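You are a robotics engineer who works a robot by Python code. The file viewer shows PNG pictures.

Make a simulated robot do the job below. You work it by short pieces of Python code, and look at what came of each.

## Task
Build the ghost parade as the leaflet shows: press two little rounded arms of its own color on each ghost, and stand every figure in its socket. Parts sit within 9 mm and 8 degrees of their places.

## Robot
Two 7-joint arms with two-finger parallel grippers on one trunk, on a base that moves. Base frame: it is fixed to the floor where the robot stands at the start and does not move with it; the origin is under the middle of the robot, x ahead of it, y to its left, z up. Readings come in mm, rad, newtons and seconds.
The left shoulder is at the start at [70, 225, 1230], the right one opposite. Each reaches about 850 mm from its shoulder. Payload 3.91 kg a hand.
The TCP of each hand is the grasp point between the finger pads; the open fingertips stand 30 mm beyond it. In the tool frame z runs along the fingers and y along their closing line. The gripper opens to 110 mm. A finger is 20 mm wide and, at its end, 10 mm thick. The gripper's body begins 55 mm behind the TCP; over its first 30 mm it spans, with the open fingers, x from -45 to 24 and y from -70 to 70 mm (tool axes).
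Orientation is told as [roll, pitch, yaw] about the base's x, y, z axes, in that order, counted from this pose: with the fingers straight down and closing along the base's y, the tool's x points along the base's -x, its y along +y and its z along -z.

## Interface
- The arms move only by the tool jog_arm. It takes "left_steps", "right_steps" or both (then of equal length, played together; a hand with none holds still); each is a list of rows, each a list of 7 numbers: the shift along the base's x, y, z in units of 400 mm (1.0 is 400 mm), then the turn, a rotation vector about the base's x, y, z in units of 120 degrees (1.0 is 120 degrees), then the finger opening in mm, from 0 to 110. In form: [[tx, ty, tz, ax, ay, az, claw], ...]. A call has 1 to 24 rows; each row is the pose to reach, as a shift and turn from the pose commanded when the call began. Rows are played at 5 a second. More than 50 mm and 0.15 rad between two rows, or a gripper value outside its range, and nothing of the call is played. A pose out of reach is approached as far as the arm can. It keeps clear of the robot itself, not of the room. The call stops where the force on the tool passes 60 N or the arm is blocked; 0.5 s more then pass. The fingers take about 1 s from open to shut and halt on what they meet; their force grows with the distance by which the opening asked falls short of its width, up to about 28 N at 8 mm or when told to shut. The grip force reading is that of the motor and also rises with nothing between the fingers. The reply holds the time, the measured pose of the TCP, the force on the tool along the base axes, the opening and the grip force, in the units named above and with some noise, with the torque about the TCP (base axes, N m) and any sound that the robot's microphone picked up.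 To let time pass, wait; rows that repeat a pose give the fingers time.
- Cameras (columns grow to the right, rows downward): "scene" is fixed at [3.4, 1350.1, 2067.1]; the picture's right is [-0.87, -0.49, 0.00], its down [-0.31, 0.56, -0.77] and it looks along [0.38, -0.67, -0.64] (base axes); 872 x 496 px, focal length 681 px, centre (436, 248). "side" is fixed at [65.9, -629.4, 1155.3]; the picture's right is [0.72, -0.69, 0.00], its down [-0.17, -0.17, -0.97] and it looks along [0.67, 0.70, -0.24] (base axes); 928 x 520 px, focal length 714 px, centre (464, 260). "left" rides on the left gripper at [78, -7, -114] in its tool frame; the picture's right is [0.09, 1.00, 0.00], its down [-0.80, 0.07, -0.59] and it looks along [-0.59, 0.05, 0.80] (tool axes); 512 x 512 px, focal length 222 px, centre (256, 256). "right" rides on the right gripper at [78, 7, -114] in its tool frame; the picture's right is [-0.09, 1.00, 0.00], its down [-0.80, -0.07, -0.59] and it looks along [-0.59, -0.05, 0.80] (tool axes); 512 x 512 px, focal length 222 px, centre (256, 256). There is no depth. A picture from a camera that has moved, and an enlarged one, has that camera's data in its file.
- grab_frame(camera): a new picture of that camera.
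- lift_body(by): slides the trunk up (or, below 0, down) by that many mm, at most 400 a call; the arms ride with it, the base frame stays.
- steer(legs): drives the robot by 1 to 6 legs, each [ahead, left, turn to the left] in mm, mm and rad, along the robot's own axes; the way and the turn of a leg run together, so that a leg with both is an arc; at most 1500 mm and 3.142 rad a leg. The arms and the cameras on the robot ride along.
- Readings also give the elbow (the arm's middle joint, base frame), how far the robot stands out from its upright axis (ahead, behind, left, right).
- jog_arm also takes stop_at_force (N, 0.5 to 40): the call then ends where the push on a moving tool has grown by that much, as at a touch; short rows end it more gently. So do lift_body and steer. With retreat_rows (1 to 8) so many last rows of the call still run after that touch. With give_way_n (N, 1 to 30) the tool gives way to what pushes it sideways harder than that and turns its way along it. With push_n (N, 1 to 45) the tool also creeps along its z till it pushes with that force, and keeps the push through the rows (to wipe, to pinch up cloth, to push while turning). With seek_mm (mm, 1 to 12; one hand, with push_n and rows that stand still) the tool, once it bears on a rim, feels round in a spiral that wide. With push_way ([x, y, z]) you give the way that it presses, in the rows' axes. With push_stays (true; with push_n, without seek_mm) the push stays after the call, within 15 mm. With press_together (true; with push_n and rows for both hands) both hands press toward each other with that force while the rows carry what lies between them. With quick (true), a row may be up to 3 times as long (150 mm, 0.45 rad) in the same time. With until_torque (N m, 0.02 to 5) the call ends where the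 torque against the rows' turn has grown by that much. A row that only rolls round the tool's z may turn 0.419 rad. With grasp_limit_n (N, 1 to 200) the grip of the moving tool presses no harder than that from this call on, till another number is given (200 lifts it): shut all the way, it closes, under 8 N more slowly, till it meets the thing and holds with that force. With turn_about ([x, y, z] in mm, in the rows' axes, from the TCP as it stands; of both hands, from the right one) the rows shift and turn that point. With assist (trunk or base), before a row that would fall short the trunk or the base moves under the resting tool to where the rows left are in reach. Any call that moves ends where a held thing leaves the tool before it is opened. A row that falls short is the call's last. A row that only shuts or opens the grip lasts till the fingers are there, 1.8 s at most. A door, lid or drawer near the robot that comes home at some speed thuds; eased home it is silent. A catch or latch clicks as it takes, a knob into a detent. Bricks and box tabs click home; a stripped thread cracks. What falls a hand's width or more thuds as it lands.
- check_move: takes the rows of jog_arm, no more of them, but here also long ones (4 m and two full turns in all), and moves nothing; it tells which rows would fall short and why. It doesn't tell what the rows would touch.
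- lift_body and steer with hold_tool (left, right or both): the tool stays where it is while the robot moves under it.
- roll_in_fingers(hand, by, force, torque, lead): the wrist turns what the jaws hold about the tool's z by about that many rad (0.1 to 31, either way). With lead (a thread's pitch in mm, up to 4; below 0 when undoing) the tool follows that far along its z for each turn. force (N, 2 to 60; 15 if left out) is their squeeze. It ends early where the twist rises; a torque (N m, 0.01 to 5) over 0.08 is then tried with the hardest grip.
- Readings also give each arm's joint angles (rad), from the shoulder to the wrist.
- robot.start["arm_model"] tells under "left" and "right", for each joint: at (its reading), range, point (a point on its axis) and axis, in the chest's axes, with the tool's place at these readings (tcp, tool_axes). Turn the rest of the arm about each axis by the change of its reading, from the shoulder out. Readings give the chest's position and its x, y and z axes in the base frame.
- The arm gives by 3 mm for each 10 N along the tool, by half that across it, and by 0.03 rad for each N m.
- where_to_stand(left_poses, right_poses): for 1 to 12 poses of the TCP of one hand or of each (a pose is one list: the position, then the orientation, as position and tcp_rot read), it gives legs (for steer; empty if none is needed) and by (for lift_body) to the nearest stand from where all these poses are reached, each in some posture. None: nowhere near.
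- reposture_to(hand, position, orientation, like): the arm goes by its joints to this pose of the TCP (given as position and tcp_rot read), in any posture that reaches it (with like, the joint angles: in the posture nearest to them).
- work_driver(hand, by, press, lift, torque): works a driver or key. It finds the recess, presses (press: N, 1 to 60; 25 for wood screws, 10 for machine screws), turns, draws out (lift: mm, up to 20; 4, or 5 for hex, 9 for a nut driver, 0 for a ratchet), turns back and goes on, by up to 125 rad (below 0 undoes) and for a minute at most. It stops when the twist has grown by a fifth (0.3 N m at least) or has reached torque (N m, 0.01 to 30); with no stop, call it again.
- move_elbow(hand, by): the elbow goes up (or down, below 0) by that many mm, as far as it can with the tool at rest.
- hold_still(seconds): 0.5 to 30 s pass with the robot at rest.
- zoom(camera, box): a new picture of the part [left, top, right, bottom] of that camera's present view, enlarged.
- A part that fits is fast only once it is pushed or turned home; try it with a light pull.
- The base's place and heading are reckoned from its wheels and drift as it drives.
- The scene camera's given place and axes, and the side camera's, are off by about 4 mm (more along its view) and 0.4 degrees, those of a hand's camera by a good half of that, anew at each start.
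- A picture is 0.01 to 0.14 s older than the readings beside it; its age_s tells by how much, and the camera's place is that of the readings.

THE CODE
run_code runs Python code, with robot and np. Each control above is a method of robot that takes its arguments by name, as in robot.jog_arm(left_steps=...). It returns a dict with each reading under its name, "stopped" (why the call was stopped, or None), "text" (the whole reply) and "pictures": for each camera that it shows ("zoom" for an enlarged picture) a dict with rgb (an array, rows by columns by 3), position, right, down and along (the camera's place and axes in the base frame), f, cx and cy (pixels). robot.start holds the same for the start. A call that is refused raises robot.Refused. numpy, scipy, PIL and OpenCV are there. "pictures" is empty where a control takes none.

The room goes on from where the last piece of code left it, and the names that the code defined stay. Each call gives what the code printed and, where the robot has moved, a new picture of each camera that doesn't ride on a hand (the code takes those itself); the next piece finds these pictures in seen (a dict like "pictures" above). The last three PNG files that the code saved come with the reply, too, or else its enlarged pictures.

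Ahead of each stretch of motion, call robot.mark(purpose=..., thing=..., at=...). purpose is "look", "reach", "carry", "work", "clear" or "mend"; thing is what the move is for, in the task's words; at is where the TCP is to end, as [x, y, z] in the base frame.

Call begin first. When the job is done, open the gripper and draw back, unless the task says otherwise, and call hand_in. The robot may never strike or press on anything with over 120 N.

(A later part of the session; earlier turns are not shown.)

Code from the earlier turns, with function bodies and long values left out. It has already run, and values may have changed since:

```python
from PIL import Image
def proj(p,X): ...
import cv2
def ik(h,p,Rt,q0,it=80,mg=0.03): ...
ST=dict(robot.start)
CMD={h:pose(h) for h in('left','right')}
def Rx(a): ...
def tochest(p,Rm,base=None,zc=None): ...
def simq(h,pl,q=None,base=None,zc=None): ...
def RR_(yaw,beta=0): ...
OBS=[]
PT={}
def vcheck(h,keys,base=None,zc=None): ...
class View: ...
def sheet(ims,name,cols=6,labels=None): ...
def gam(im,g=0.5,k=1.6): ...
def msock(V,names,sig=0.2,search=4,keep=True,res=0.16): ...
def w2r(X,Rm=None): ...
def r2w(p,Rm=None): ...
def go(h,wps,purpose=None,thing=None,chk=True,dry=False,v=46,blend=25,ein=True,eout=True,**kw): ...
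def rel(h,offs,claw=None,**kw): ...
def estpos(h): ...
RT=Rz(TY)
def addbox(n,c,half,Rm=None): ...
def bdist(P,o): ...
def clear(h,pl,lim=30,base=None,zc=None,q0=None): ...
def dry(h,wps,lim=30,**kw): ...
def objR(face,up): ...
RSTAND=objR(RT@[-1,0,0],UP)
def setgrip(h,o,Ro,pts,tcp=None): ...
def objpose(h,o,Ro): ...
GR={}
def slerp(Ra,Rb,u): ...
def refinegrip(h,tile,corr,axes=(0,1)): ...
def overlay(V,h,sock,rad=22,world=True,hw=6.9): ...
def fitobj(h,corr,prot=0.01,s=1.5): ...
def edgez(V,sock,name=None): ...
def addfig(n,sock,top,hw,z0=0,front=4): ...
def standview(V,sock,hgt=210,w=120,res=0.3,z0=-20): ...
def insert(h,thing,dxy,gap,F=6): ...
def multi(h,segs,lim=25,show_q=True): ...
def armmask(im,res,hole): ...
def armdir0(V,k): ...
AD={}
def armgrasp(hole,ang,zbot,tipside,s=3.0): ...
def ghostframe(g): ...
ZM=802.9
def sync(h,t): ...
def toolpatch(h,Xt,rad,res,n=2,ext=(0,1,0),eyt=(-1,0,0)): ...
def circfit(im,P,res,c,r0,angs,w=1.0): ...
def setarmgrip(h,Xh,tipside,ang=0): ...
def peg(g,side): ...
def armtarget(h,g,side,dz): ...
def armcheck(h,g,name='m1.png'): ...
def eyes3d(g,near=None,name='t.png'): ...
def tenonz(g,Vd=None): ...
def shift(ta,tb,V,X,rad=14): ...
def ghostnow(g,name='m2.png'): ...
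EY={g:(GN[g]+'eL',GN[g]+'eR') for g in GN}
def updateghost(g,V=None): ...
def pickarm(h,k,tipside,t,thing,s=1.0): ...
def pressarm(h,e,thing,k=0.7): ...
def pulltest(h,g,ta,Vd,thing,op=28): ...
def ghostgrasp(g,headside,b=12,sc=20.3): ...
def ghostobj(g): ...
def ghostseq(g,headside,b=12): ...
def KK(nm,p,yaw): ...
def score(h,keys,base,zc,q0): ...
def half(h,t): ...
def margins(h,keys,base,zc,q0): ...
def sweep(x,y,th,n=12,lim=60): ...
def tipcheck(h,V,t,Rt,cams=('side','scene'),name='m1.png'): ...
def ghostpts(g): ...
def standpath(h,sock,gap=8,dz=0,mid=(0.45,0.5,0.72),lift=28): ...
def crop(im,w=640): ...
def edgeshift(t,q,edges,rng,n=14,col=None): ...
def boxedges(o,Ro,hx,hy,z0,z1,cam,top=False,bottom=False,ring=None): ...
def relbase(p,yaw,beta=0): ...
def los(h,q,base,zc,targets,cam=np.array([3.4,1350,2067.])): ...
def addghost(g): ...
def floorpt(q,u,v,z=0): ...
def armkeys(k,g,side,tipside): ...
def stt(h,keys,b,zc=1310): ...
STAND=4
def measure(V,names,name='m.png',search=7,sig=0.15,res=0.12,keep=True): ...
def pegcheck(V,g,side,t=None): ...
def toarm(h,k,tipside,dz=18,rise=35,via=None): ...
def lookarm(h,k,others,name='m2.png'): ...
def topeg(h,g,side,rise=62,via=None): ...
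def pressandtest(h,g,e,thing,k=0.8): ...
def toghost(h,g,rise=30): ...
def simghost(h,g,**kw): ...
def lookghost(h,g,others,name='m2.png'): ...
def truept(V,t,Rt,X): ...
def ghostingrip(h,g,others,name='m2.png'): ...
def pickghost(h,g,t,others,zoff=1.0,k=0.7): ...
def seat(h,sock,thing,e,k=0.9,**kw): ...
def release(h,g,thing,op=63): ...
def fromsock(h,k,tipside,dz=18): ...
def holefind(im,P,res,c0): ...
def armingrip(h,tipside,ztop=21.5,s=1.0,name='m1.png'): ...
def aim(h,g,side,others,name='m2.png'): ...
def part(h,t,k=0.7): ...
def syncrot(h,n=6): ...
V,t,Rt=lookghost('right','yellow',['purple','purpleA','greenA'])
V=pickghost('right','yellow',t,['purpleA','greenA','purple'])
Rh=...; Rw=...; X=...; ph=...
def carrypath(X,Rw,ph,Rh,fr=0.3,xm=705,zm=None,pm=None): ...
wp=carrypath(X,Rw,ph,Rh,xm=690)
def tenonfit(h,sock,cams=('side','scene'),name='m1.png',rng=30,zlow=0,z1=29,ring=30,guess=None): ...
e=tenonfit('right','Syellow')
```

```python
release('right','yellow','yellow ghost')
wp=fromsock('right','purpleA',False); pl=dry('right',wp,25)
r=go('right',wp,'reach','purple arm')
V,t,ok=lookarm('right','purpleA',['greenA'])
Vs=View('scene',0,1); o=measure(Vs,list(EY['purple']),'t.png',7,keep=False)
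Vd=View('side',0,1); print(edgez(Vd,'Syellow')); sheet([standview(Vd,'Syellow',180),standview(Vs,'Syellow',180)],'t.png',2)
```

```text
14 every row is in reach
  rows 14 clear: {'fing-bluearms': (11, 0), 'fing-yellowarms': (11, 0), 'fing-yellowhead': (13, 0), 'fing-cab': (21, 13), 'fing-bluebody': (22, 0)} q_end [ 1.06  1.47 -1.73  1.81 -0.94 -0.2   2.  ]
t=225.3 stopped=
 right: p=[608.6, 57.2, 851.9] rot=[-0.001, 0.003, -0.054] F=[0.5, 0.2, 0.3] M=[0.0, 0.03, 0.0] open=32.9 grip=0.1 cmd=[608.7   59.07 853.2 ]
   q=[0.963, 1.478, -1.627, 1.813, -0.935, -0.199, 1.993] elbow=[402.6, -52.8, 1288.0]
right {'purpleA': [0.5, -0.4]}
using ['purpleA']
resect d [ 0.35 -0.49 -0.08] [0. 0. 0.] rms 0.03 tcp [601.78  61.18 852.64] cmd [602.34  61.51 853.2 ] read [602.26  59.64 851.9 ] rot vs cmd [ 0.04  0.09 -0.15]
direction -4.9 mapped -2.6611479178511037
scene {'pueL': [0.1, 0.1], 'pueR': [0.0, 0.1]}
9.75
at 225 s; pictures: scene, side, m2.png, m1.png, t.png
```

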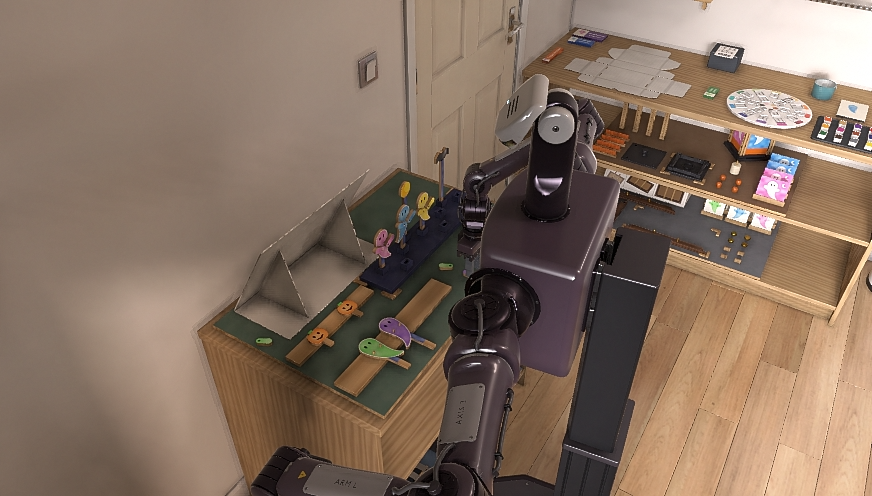

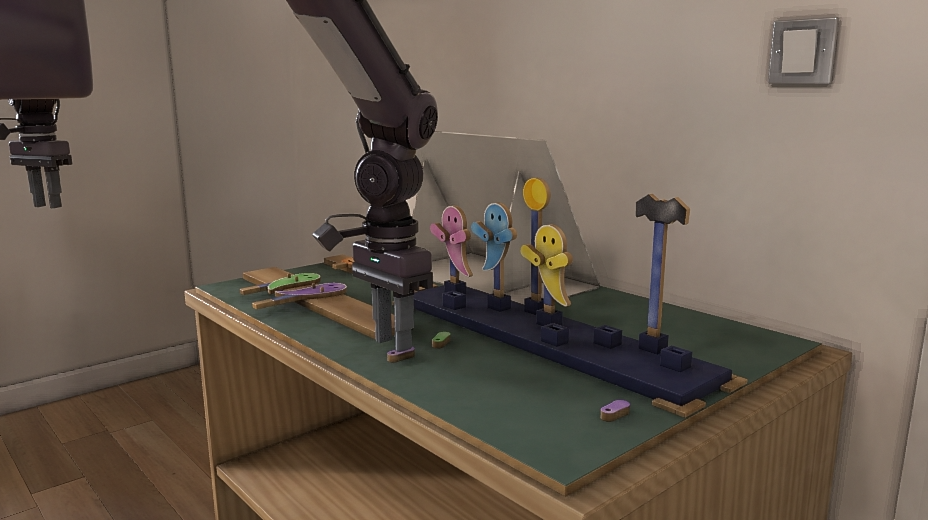

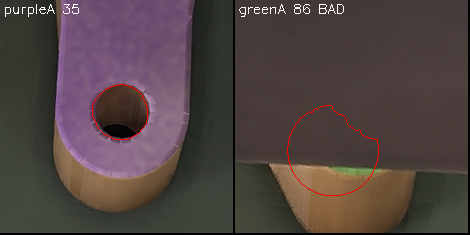

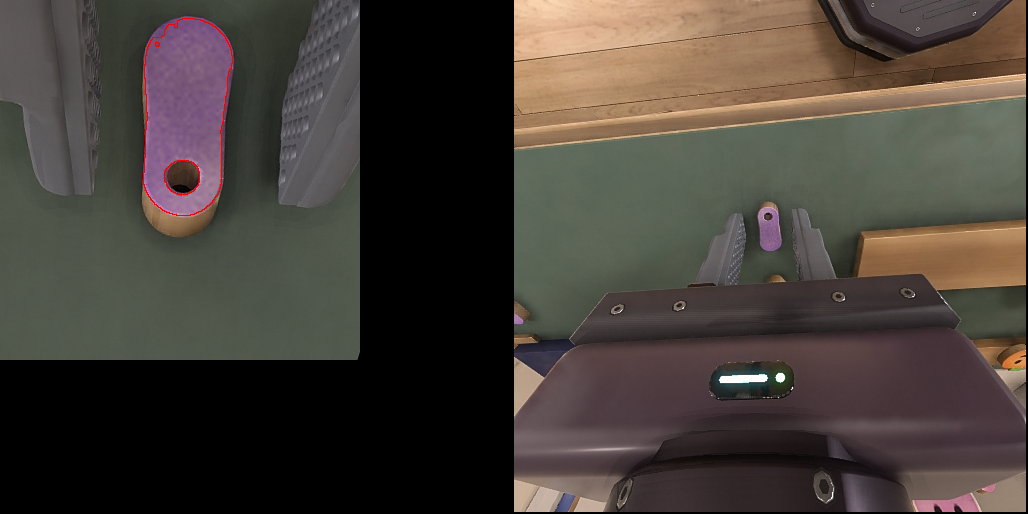

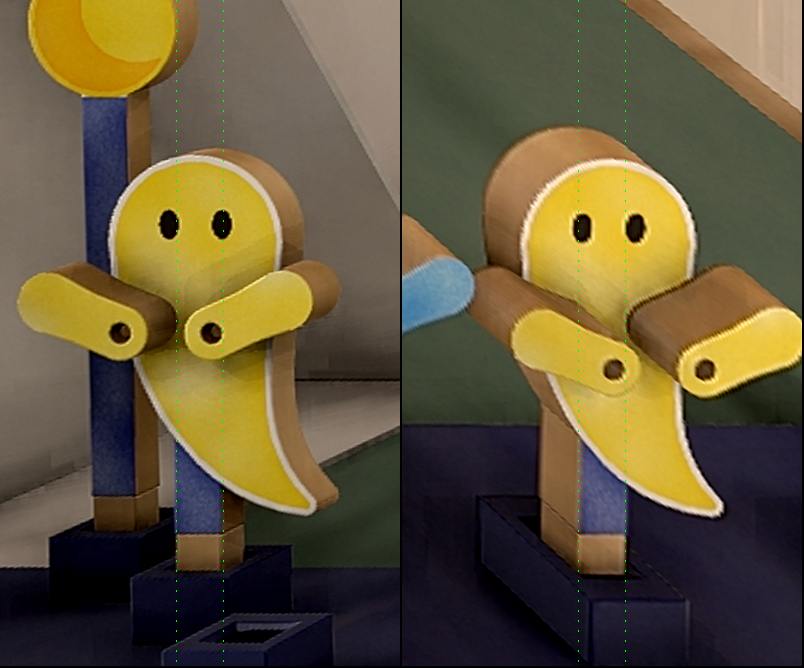

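```python
Xh=pickarm('right','purpleA',False,part('right',t),'purple arm')
assert 14<ST['right_opening']<17 and np.hypot(*Xh[:2])<3.5
wp=topeg('right','purple',1,55); dry('right',wp,25)
r=go('right',wp,'carry','purple arm')
V,t,e=aim('right','purple',1,['k1eL','k1eR','Spk1'])
sheet([pegcheck(V,'purple',-1),V.p['rgb']],'m3.png',2)
```

```text
t=227.2 stopped=
 right: p=[610.6, 57.7, 835.7] rot=[-0.001, 0.005, -0.055] F=[0.3, 0.3, -0.5] M=[-0.01, 0.01, -0.05] open=15.3 grip=28.0 cmd=[608.7   59.07 835.2 ]
   q=[0.935, 1.44, -1.641, 1.766, -0.892, -0.201, 1.979] elbow=[411.4, -49.3, 1279.0]
hole [ 0.82  0.19 21.5 ] [ 0.75  0.21 21.5 ] 3.26 hub [ 0.75  0.1  21.5 ] 8.09 tip [-22.37  -0.34  21.5 ] 8.92 L 40.14 z from size 21.0 ang 1.3 -> [ 0.95  0.22 21.2 ]
12 every row is in reach
  rows 12 clear: {'held-lying': (4, 11), 'fing-lying': (5, 11), 'held-cab': (23, 0), 'fing-cab': (24, 0)} q_end [ 1.15  0.62 -1.62  1.64 -1.29 -0.36  1.54]
t=230.7 stopped=
 right: p=[683.6, 358.2, 867.6] rot=[-0.005, 0.0, 1.092] F=[1.1, -0.1, 0.6] M=[-0.02, 0.04, 0.01] open=15.3 grip=28.5 cmd=[682.24 359.86 867.1 ]
   q=[1.246, 0.628, -1.758, 1.677, -1.215, -0.307, 1.593] elbow=[593.2, 105.1, 1231.9]
right {'pueL': [1.0, -0.3], 'pueR': [0.8, -0.4], 'k1eL': [1.7, -0.4], 'k1eR': [1.8, -0.5]}
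right {'Spk1': [3.1, 2.9]}
using ['pueL', 'pueR', 'k1eL', 'k1eR']
resect d [ 0.63 -0.31  1.01] [ 0.01  0.03 -0.02] rms 0.32 tcp [674.91 362.61 867.06] cmd [674.2  362.71 867.1 ] read [675.56 361.06 867.6 ] rot vs cmd [-0.05 -0.28 -0.2 ]
hole - peg [ 0.86 -0.13 12.95] arm angle 64.8 tilt [ 0.28 -0.05]
at 231 s; pictures: scene, side, m1.png, m2.png, m3.png
```

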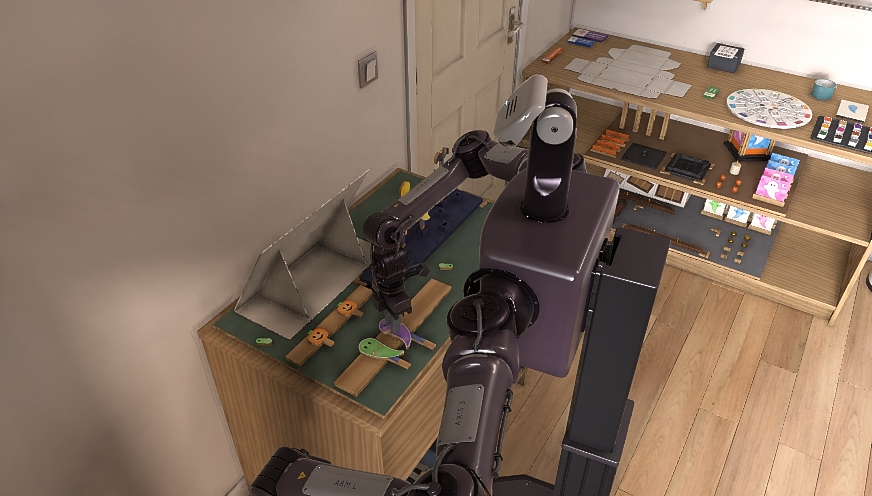

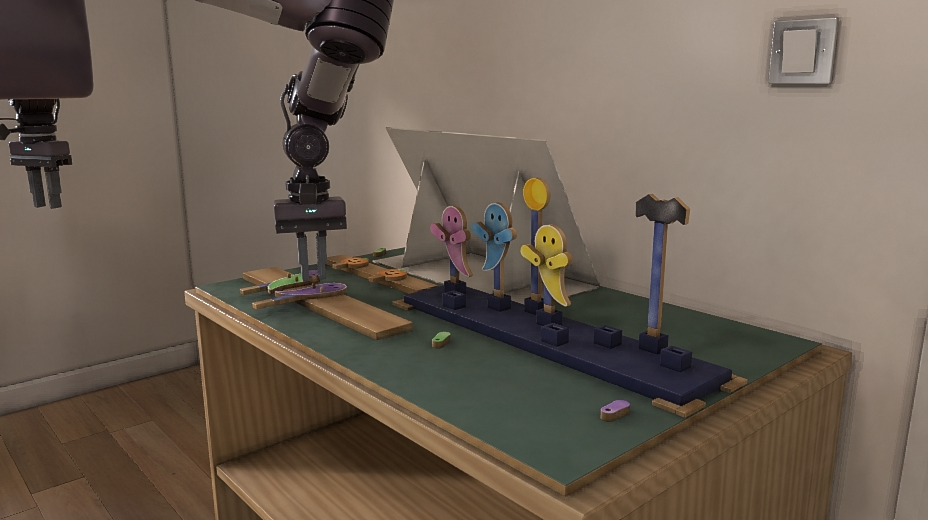

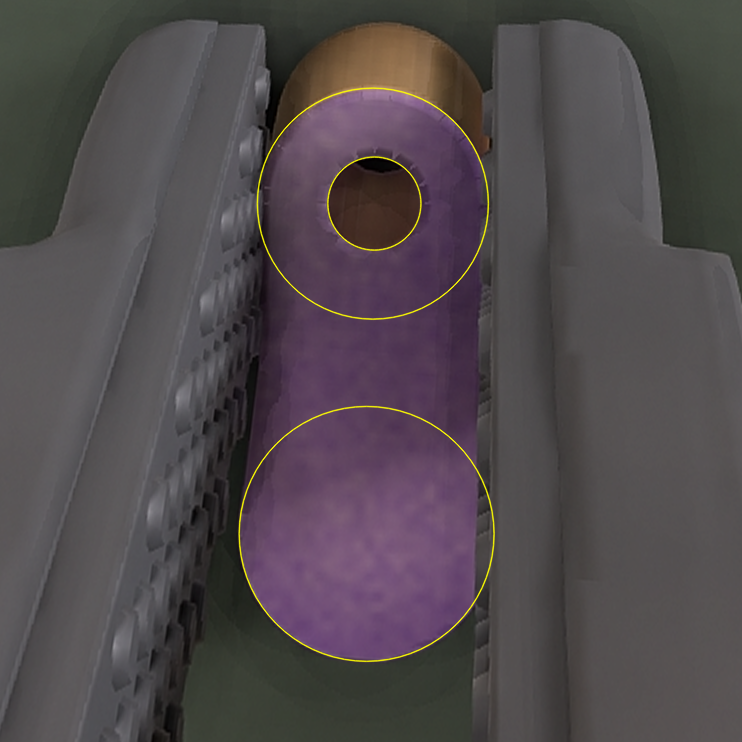

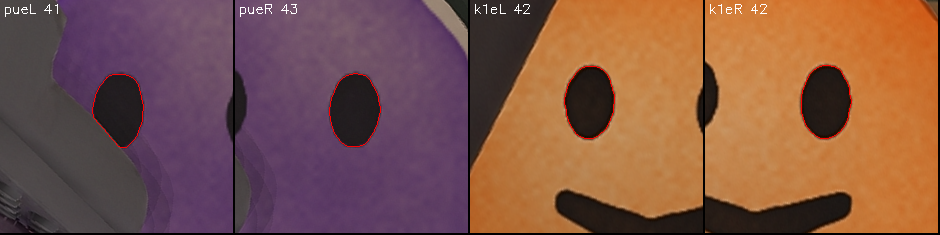

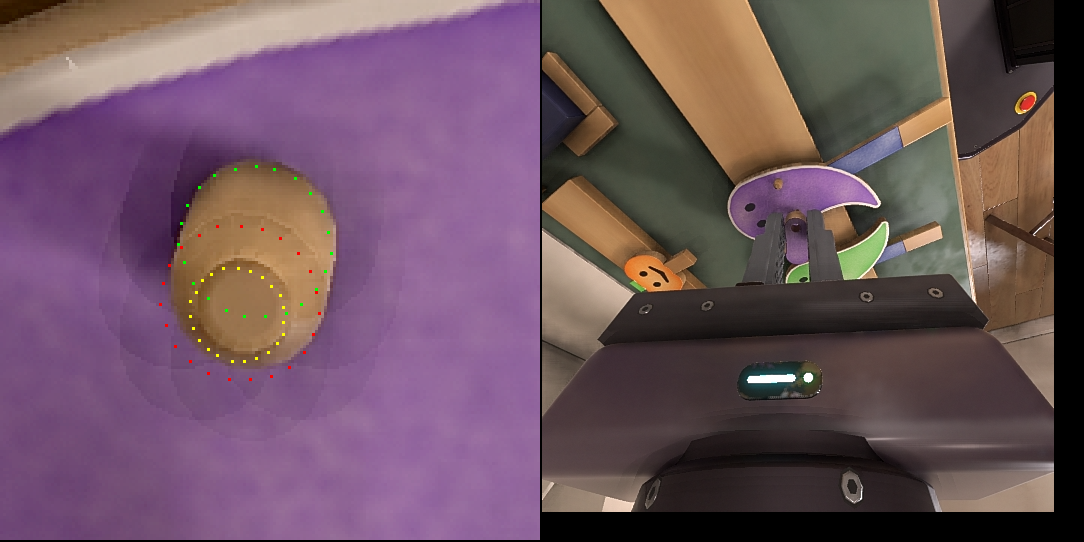

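```python
ok=pressandtest('right','purple',e,'purple arm'); print(ok)
if ok:
    wp=toarm('right','purpleB',True,via=[(np.array([650,-60,905.]),RR_(135),28,100)]); dry('right',wp,40)
```

```text
t=232.9 stopped=
 right: p=[682.7, 359.4, 854.8] rot=[-0.005, 0.0, 1.09] F=[-1.7, -2.4, 12.4] M=[0.0, 0.06, -0.02] open=15.3 grip=28.1 cmd=[681.55 359.96 849.14]
   q=[1.222, 0.614, -1.766, 1.641, -1.187, -0.318, 1.571] elbow=[587.7, 108.4, 1221.4]
  EXTRA: ['heard: snap']
went down 13.2 of 13.0
pull: tenon moved (right, up) [-0.5  3.6] F [0.3, -0.8, 0.5]
set down F [-0.6, -0.6, 3.3]
True
18 every row is in reach
  rows 18 clear: {'fing-lying': (14, 0), 'fing-cab': (21, 17)} q_end [ 1.07  1.01 -2.17  0.32 -0.78  0.79 -1.69]
at 235 s; pictures: scene, side, m1.png
```

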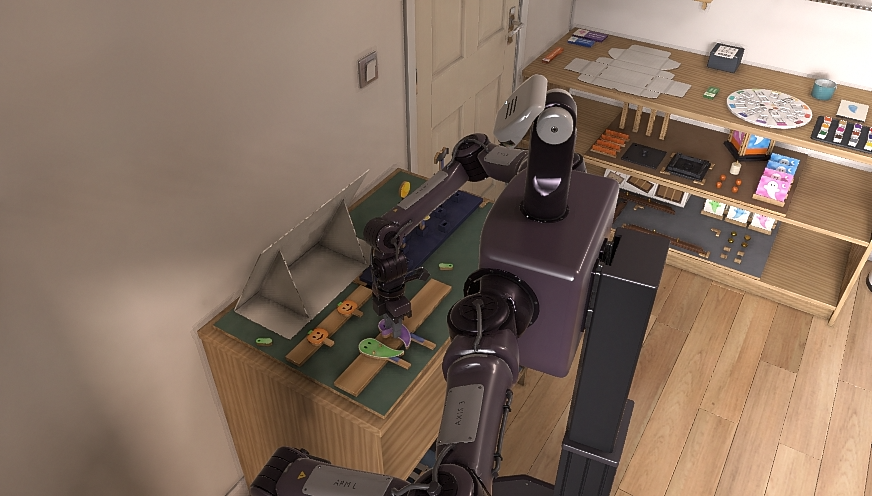

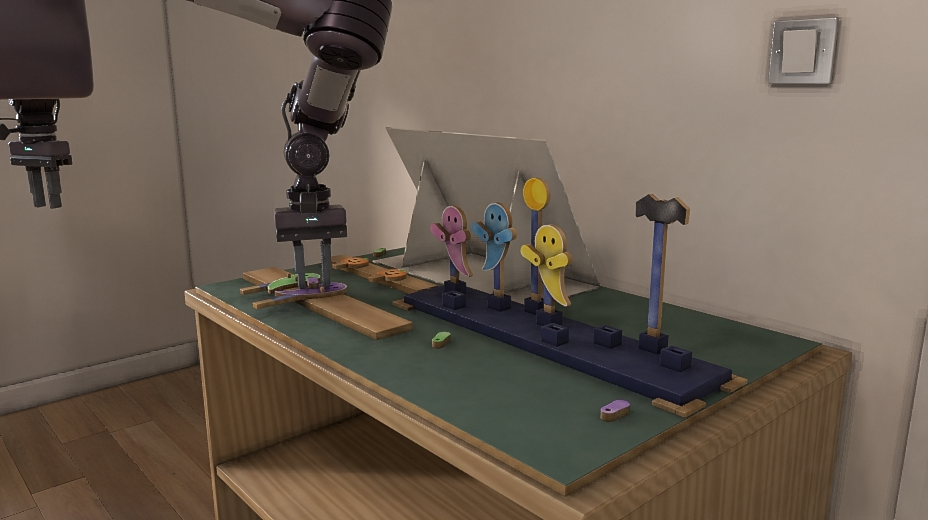

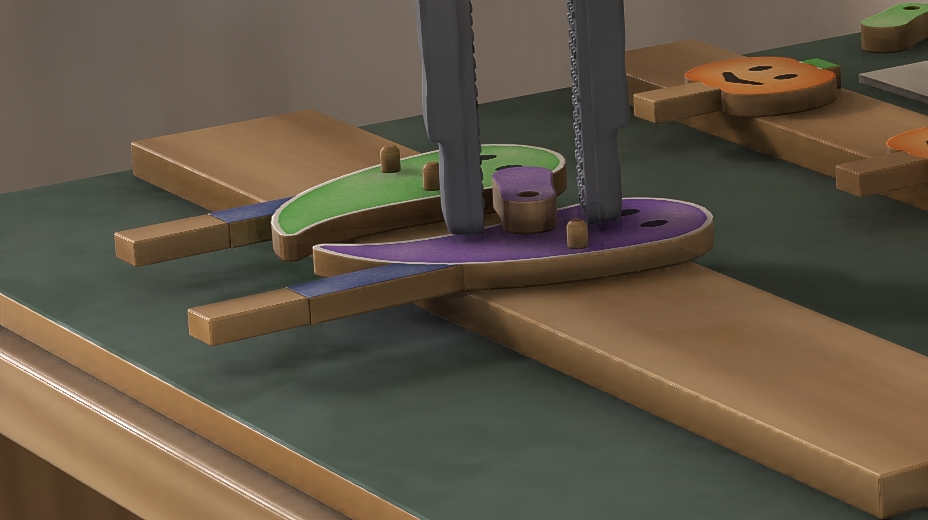

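```python
pg,Rg=armgrasp(PT['purpleB'],AD['purpleB'],ZM+2.3,True,1.0)
for dz in(0,-4,-10): print(vcheck('right',[('',*w2r(x[0],x[1])) for x in wp+[(pg+[0,0,dz],Rg)]]))
for zc in(1312,1290,1270):
    q,_=simq('right',go('right',wp,dry=True),base=tuple(ST['robot x, y, heading']),zc=zc); print(zc,ik('right',*tochest(*w2r(pg,Rg),tuple(ST['robot x, y, heading']),zc),q,mg=0.005))
print(ST['chest position'])
```

```text
every row is in reach
every row is in reach
every row is in reach
18 every row is in reach
1312 (array([ 1.  ,  0.98, -2.18,  0.26, -0.71,  0.84, -1.63]), np.float64(0.000704695140914658))
18 every row is in reach
1290 (array([ 1.08,  1.03, -2.09,  0.31, -0.88,  0.74, -1.79]), np.float64(0.000495349075105267))
18 every row is in reach
1270 (array([ 1.14,  1.08, -2.  ,  0.35, -1.  ,  0.64, -1.91]), np.float64(0.0004276522632421145))
[250.7, 459.0, 1315.0]
at 235 s; pictures: scene, side
```

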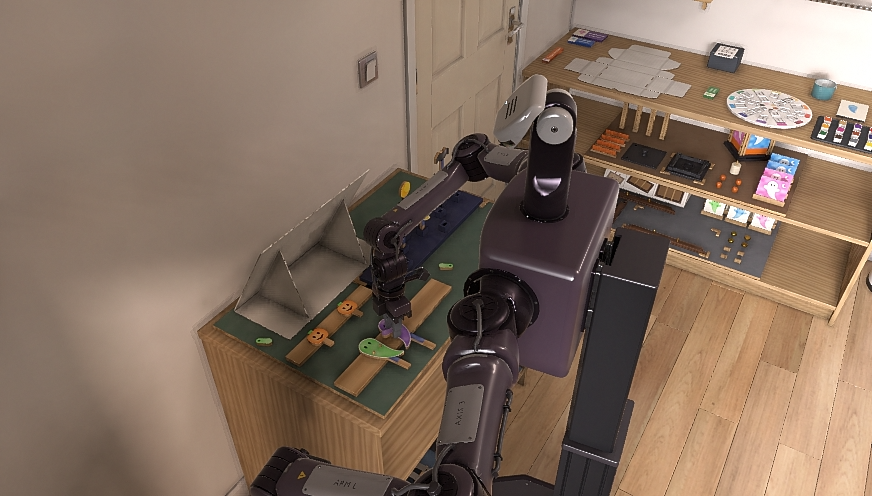

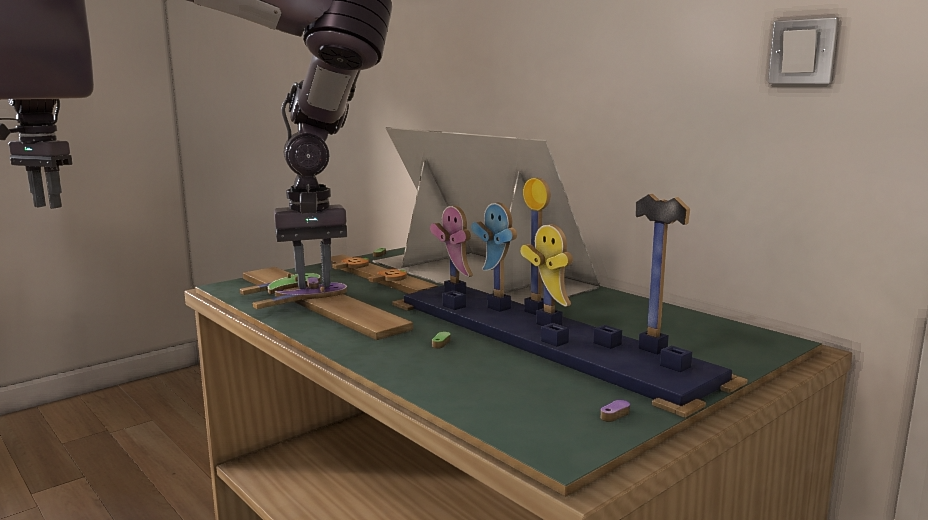

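```python
r=go('right',wp,'reach','purple arm')
V,t,ok=lookarm('right','purpleB',[])
ims,o=msock(V,['Sgreen','Spk2','Spurple'],0.25,4,keep=False)
updateghost('purple'); sheet(ims,'t.png')
```

```text
t=240.0 stopped=
 right: p=[669.2, -233.6, 852.2] rot=[0.002, 0.001, 3.089] F=[-0.3, 0.2, -0.8] M=[-0.02, -0.03, -0.04] open=28.2 grip=0.1 cmd=[ 668.51 -232.5   853.2 ]
   q=[1.084, 1.037, -2.138, 0.347, -0.808, 0.754, -1.717] elbow=[501.8, 5.5, 1227.8]
right {'purpleB': [-0.4, -1.5]}
using ['purpleB']
resect d [-1.51 -0.14 -0.04] [ 0.   -0.01 -0.  ] rms 0.07 tcp [ 662.87 -229.83  853.06] cmd [ 663.79 -229.72  853.2 ] read [ 664.49 -230.81  852.2 ] rot vs cmd [-0.13 -0.12 -0.06]
direction -9.4 mapped -2.6919573591554817
right {'Sgreen': [4.2, 3.8], 'Spk2': [4.2, 3.8], 'Spurple': [4.2, 3.8]}
scene {'pueL': [0.7, 1.1], 'pueR': [0.9, 1.0]}
moved [ 0.81  0.97 -0.03]
purple [702.95 348.14 822.87] eyes angle -2.08 stick angle -2.27
at 240 s; pictures: scene, side, m2.png, m1.png, t.png
```

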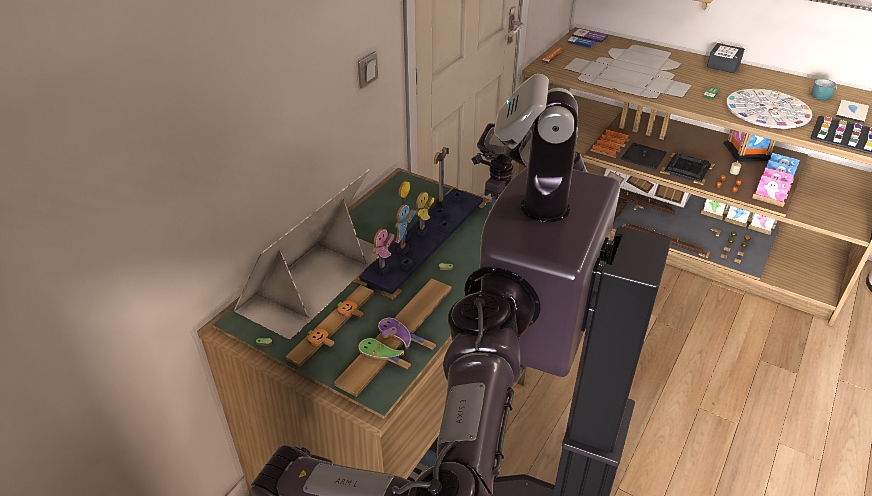

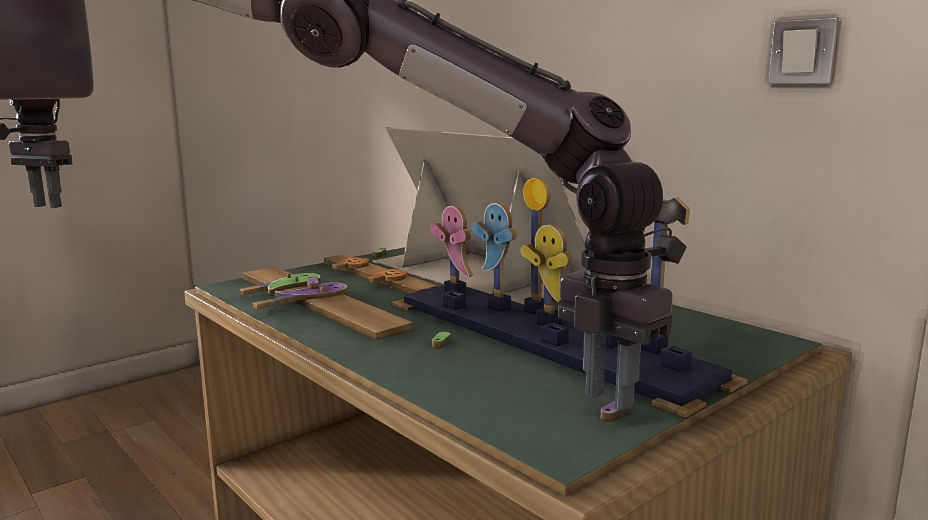

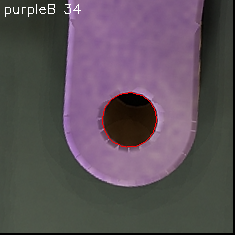

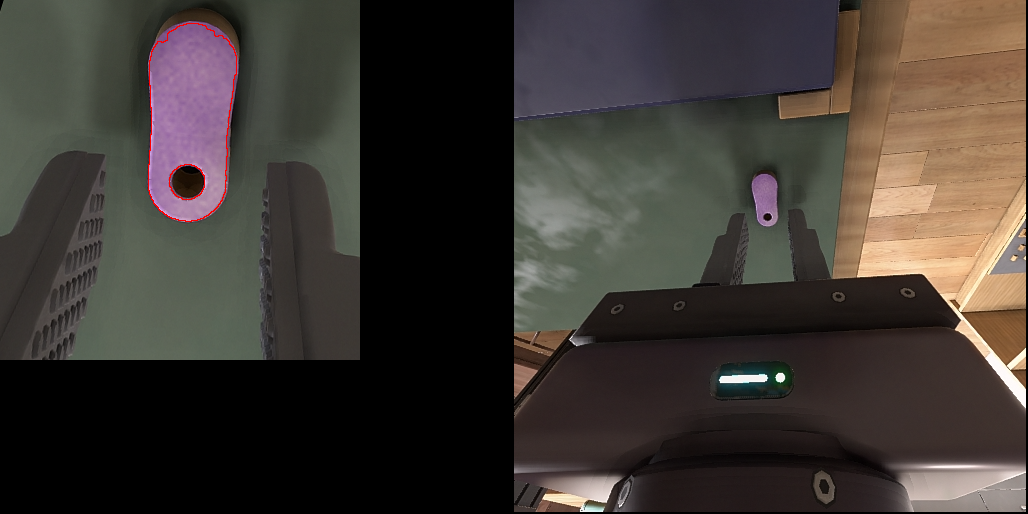

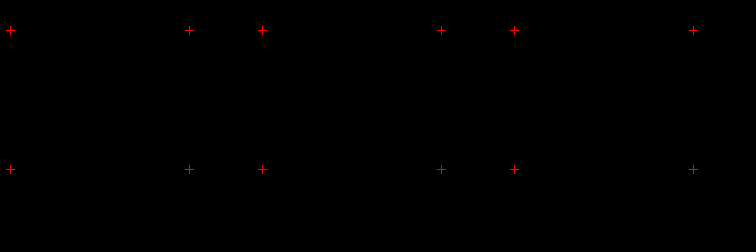

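```python
Xh=pickarm('right','purpleB',True,part('right',t),'purple arm')
assert 14<ST['right_opening']<17 and np.hypot(*Xh[:2])<3.5
wp=topeg('right','purple',-1,55,via=[(np.array([652,0,897.]),RR_(138),0,100)]); dry('right',wp,40)
r=go('right',wp,'carry','purple arm')
V,t,e=aim('right','purple',-1,['k1eL','k1eR','green'])
Image.fromarray(V.p['rgb']).save('m3.png')
```

```text
t=242.0 stopped=
 right: p=[670.6, -231.8, 834.7] rot=[0.001, 0.0, 3.089] F=[-0.4, 0.3, -0.2] M=[0.03, -0.04, 0.03] open=15.4 grip=28.1 cmd=[ 668.51 -232.5   835.2 ]
   q=[0.995, 0.965, -2.203, 0.243, -0.677, 0.859, -1.593] elbow=[507.6, 17.8, 1202.4]
hole [-1.75  0.19 21.5 ] [-1.79  0.19 21.5 ] 3.25 hub [-1.87  0.13 21.5 ] 7.95 tip [21.1  -0.05 21.5 ] 9.22 L 40.14 z from size 21.0 ang -0.6 -> [-1.59  0.21 21.19]
16 every row is in reach
  rows 16 clear: {'held-lying': (4, 15), 'fing-lying': (5, 15), 'held-cab': (23, 0), 'fing-cab': (24, 0)} q_end [ 1.17  0.71 -1.65  1.68 -1.25 -0.34  0.64]
t=246.1 stopped=
 right: p=[685.0, 332.2, 866.0] rot=[-0.003, -0.002, 1.956] F=[0.3, 0.0, 0.7] M=[-0.01, 0.0, -0.01] open=15.4 grip=27.5 cmd=[681.92 331.57 867.06]
   q=[1.203, 0.716, -1.7, 1.702, -1.223, -0.323, 0.656] elbow=[575.7, 77.7, 1225.4]
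right {'pu2eL': [0.2, 0.5], 'pu2eR': [0.2, 0.5], 'k1eL': [0.3, 0.3], 'k1eR': [0.3, 0.3], 'geR': [-0.7, 0.6]}
right {}
using ['pu2eL', 'pu2eR', 'k1eL', 'k1eR', 'geR']
resect d [ 0.24 -0.37  0.32] [ 0.02 -0.04 -0.04] rms 1.48 tcp [675.94 336.76 866.24] cmd [674.04 334.42 867.06] read [677.11 335.07 866.  ] rot vs cmd [ 0.18 -0.04 -0.03]
hole - peg [ 1.92  2.44 12.18] arm angle -65.0 tilt [0.04 0.18]
at 246 s; pictures: scene, side, m1.png, m2.png, m3.png
```

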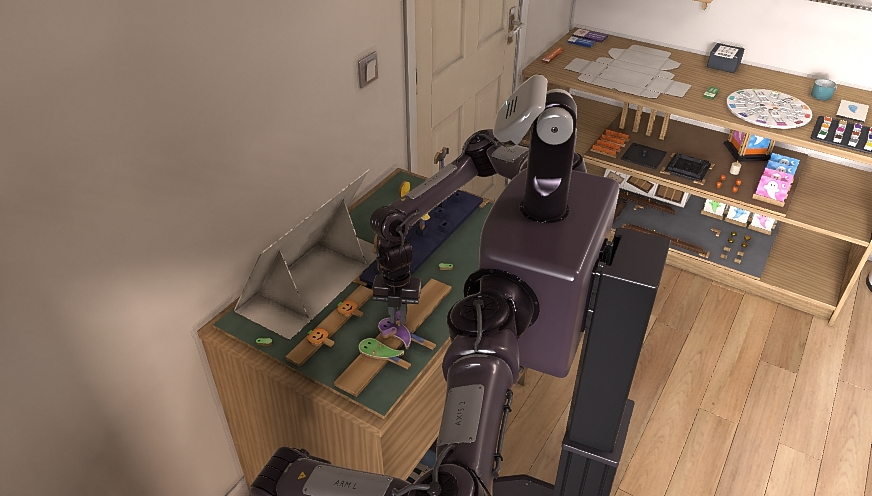

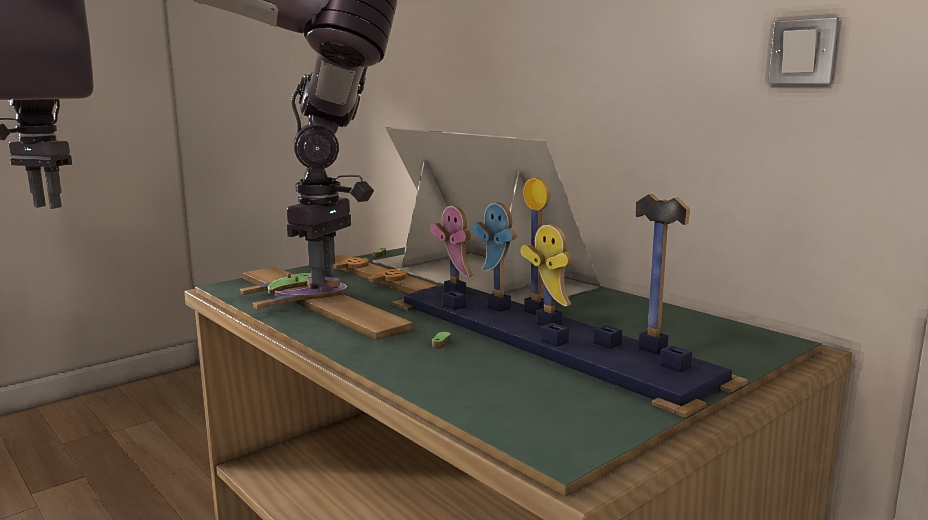

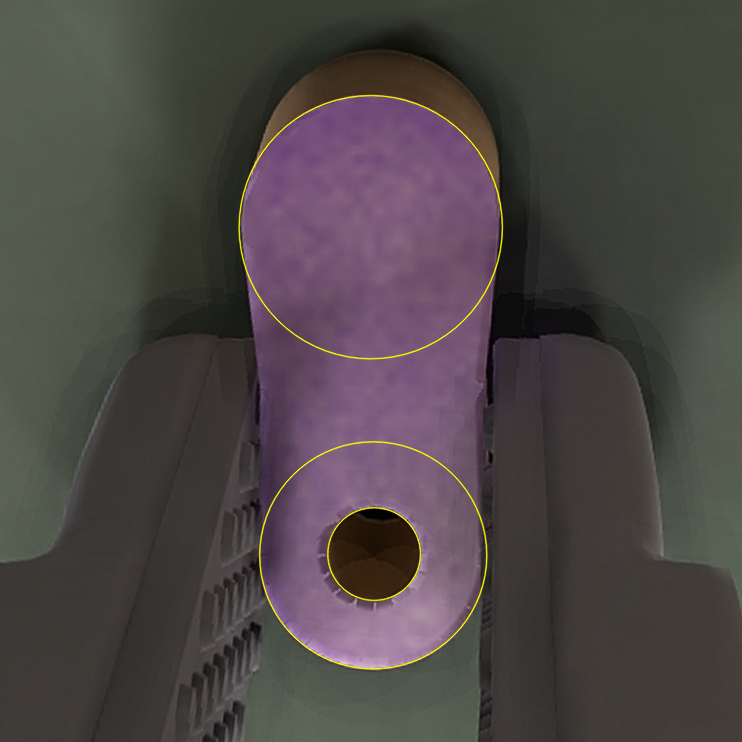

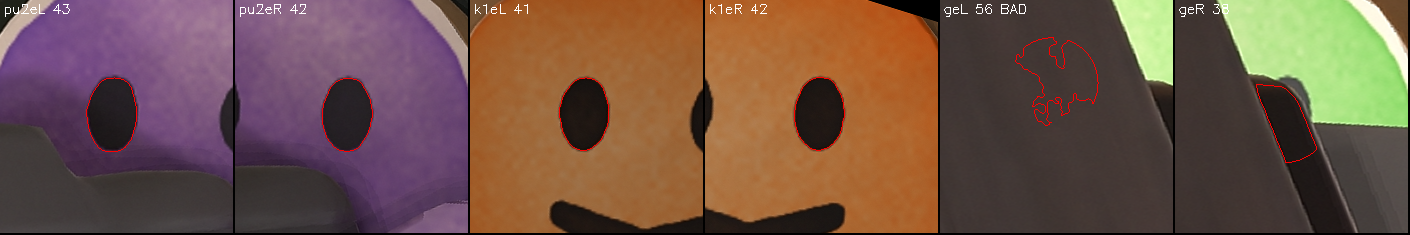

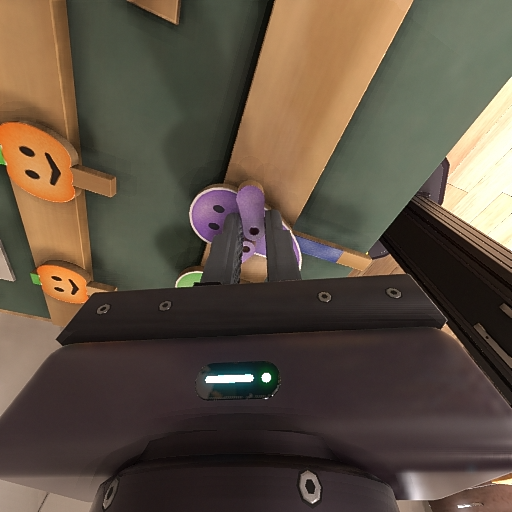

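```python
OBS[:]=[o for o in OBS if not(o[0] is V.p and o[3]=='geR')]
rel('right',[[-0.8*e[0],-0.8*e[1],-(e[2]-10.3)]],quiet=True)
V,t,e=aim('right','purple',-1,['k1eL','k1eR','k2eL','k2eR'])
if np.hypot(*e[:2])<2:
    ok=pressandtest('right','purple',e,'purple arm'); print(ok)
    if ok:
        Rm,d=syncrot('right'); simghost('right','purple',xm=690)
```

```text
right {'pu2eL': [0.0, -0.8], 'pu2eR': [0.0, -0.8], 'k1eL': [0.4, -1.0], 'k1eR': [0.4, -1.0], 'k2eL': [0.4, -1.0], 'k2eR': [0.5, -1.0]}
right {}
using ['pu2eL', 'pu2eR', 'k1eL', 'k1eR', 'k2eL', 'k2eR']
resect d [-0.32  0.42  0.94] [-0.04  0.02 -0.08] rms 0.23 tcp [674.01 334.24 864.64] cmd [672.51 332.46 865.18] read [673.82 332.45 864.6 ] rot vs cmd [ 0.16 -0.15 -0.02]
hole - peg [ 0.06 -0.1  10.58] arm angle -65.0 tilt [0.15 0.16]
t=248.9 stopped=
 right: p=[682.2, 330.1, 854.3] rot=[-0.002, -0.001, 1.957] F=[-2.6, -1.1, 10.5] M=[-0.05, 0.04, 0.03] open=15.4 grip=27.9 cmd=[680.34 329.69 849.6 ]
   q=[1.178, 0.712, -1.71, 1.674, -1.194, -0.333, 0.627] elbow=[575.4, 79.6, 1219.8]
  EXTRA: ['heard: snap']
went down 10.8 of 10.6
pull: tenon moved (right, up) [0.5 2.7] F [-0.5, -0.4, -0.2]
set down F [-0.5, -0.5, 1.3]
True
rot read - cmd [-0.01  0.02  0.01]
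  rows 18 clear: {'fing-lying': (-15, 17), 'fing-cab': (11, 17)} q_end [ 1.12  0.5  -1.56  1.23 -1.38 -0.14  2.42]
  rows 18 clear: {'held-Spurple': (-7, 17), 'held-plate': (0, 17), 'held-yellowarms': (2, 17), 'fing-lying': (4, 0), 'held-lying': (5, 0), 'held-yellowbody': (9, 16), 'fing-bathead': (17, 16), 'held-batstick': (18, 17), 'held-bathead': (18, 17), 'held-cab': (19, 17), 'fing-batstick': (24, 16), 'held-yellowhead': (26, 16)} q_end [ 1.04  1.42 -2.22  1.22  0.93 -0.08  1.84]
[710. 348. 867.] tenon [562. 354. 841.] [ 1.15  0.52 -1.54  1.29 -1.43 -0.14  2.46] 0.0
[705. 284. 912.] tenon [561. 289. 869.] [ 1.18  0.79 -1.49  1.59 -1.44 -0.19  2.49] 0.001
[699. 200. 937.] tenon [562. 205. 874.] [ 1.17  1.11 -1.46  1.81 -1.34 -0.26  2.37] 0.0
[693. 115. 961.] tenon [568. 120. 878.] [ 1.15  1.43 -1.44  1.93 -1.16 -0.27  2.16] 0.0
[694.  34. 982.] tenon [592.  39. 871.] [ 1.09  1.73 -1.49  1.99 -0.77 -0.24  1.89] 0.0
[701. -27. 994.] tenon [631. -25. 861.] [ 1.05  1.89 -1.63  1.96 -0.29 -0.16  1.68] 0.0
[ 708.  -89. 1007.] tenon [676. -88. 860.] [ 1.05  1.92 -1.82  1.81  0.16 -0.01  1.58] 0.0
[ 740. -125. 1012.] tenon [ 748. -125.  862.] [ 1.09  1.75 -2.03  1.56  0.61  0.05  1.65] 0.0
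[ 784. -124.  983.] tenon [ 810. -125.  834.] [ 1.07  1.47 -2.2   1.28  0.88 -0.06  1.81] 0.0
every row is in reach
at 251 s; pictures: scene, side, m2.png, m1.png
```

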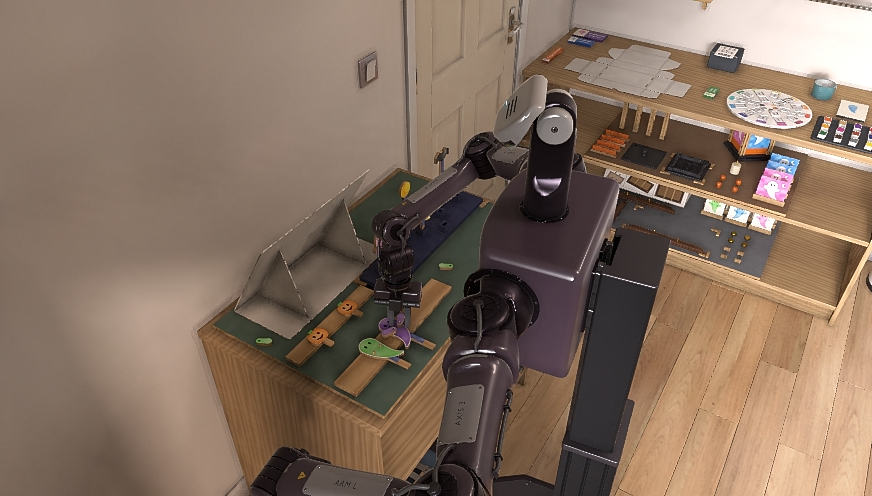

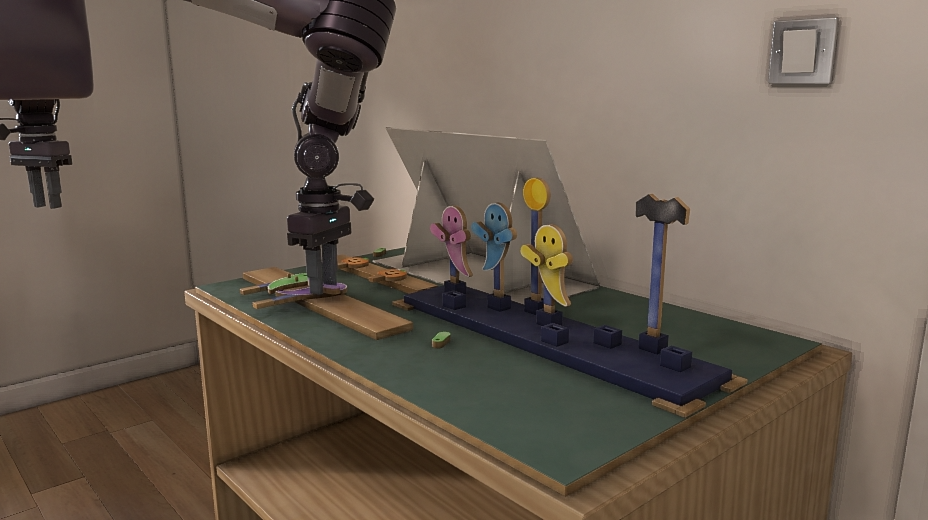

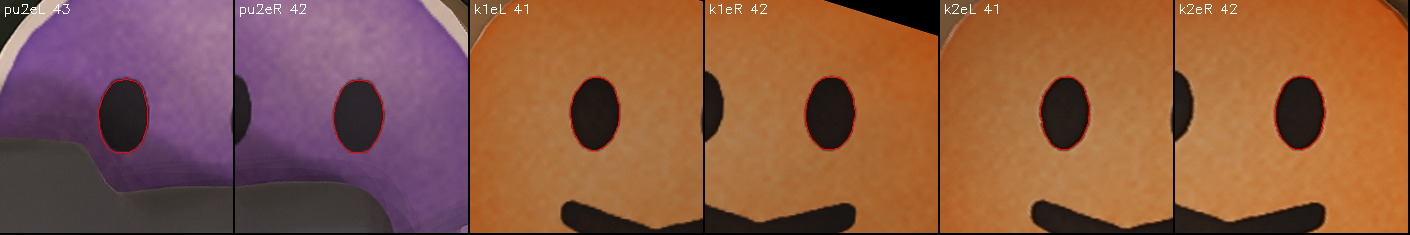

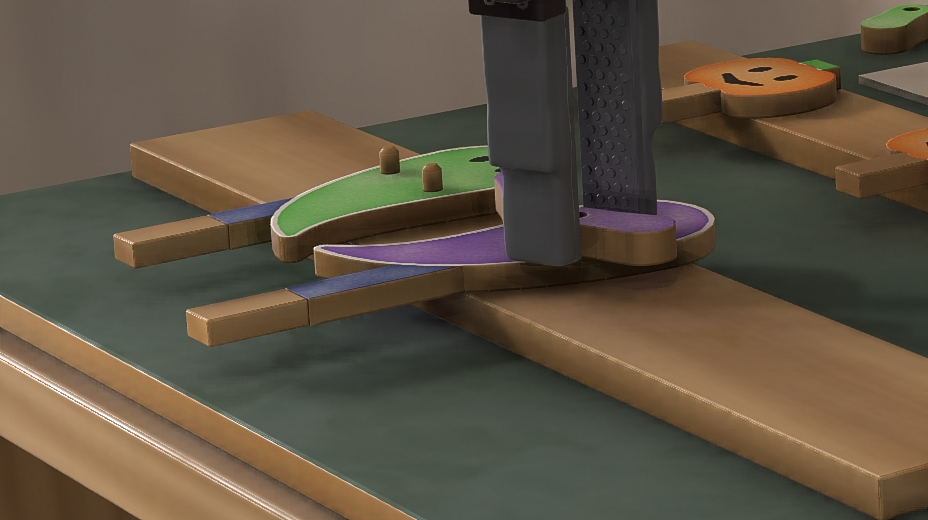

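```python
wp=toghost('right','purple'); r=go('right',wp,'reach','purple ghost')
V,t,Rt=lookghost('right','purple',['green'])
pg,Rg=ghostgrasp('purple',False); print('target',pg-Rg[:,2]*24)
assert np.abs(pg-Rg[:,2]*24-t).max()<4.5
V=pickghost('right','purple',t,['green'])
if V is not None:
    X,Rw=r2w(*CMD['right']); ph,Rh=objpose('right',PT['Spurple']+[0,0,9],RSTAND)
    wp=carrypath(X,Rw,ph,Rh,xm=690); dry('right',wp,20)
```

```text
t=255.8 stopped=
 right: p=[725.8, 343.7, 868.5] rot=[-0.002, 0.214, -0.048] F=[-0.1, 1.2, 0.7] M=[0.01, 0.03, -0.01] open=66.4 grip=0.0 cmd=[723.01 344.58 868.8 ]
   q=[1.363, 0.494, -1.883, 1.335, -1.246, 0.089, 2.562] elbow=[615.6, 139.5, 1253.5]
right {'geL': [1.1, -0.0], 'geR': [1.1, 0.0], 'pu2eL': [1.1, -0.9], 'pu2eR': [0.9, -0.8]}
resect d [-0.11 -0.94 -0.36] [ 0.01  0.   -0.  ] rms 0.09 tcp [716.36 347.66 867.98] cmd [715.05 347.66 868.8 ] read [717.84 346.8  868.5 ] rot vs cmd [-0.1   0.17 -0.07]
purple moved [-0.07 -0.84 -0.  ] eyes angle -3.04 stick angle -3.13 width 13.9
target [714.97 346.64 868.8 ]
err [1.31 0.   0.18]
t=257.5 stopped=
 right: p=[719.6, 342.4, 843.6] rot=[-0.001, 0.21, -0.06] F=[-1.0, -0.3, 0.6] M=[-0.02, -0.01, 0.01] open=62.5 grip=0.1 cmd=[717.33 343.86 845.39]
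   q=[1.314, 0.485, -1.89, 1.306, -1.203, 0.065, 2.559] elbow=[608.9, 144.0, 1239.6]
right {'geL': [0.4, -0.8], 'geR': [0.4, -0.8], 'pu3eL': [0.6, -1.2], 'pu3eR': [0.7, -1.2]}
resect d [ 0.73 -0.43 -0.22] [0.   0.01 0.  ] rms 0.13 tcp [711.14 346.63 845.12] cmd [709.37 346.91 845.39] read [711.65 345.46 843.6 ] rot vs cmd [-0.08 -0.03  0.09]
purple moved [ 0.23 -0.38 -0.  ] eyes angle -2.79 stick angle -2.96 width 14.0
left to go [-0.91 -0.08 -0.8 ]
t=258.6 stopped=
 right: p=[720.1, 342.4, 843.9] rot=[-0.007, 0.213, -0.062] F=[0.0, -0.3, 1.4] M=[0.06, 0.0, 0.0] open=50.7 grip=28.5 cmd=[717.33 343.8  845.39]
   q=[1.314, 0.48, -1.89, 1.297, -1.208, 0.068, 2.557] elbow=[610.4, 142.1, 1240.2]
right {'geL': [1.5, -1.1], 'geR': [1.5, -1.0], 'pu4eL': [1.2, -0.4], 'pu4eR': [1.2, -0.3]}
resect d [ 0.65 -1.38 -0.99] [ 0.01  0.01 -0.01] rms 0.13 tcp [711.58 346.9  844.71] cmd [709.37 346.85 845.39] read [712.15 345.47 843.9 ] rot vs cmd [-0.22  0.13 -0.04]
purple moved [-0.3   0.56 -0.  ] eyes angle -2.71 stick angle -2.84 width 13.9
(array([141.22,  -0.66,  56.74]), array([[ 0.21, -0.01, -0.98],
       [-0.  , -1.  ,  0.01],
       [-0.98,  0.  , -0.21]]))
17 every row is in reach
  rows 17 clear: {'fing-lying': (4, 0), 'held-lying': (6, 0), 'held-yellowarms': (7, 16), 'held-Spurple': (9, 16), 'held-yellowbody': (9, 16), 'fing-bathead': (16, 16), 'held-batstick': (18, 16), 'held-bathead': (18, 16)} q_end [ 1.48  1.52 -2.56  1.34  0.84 -0.05  1.79]
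at 259 s; pictures: scene, side, m2.png, m1.png
```

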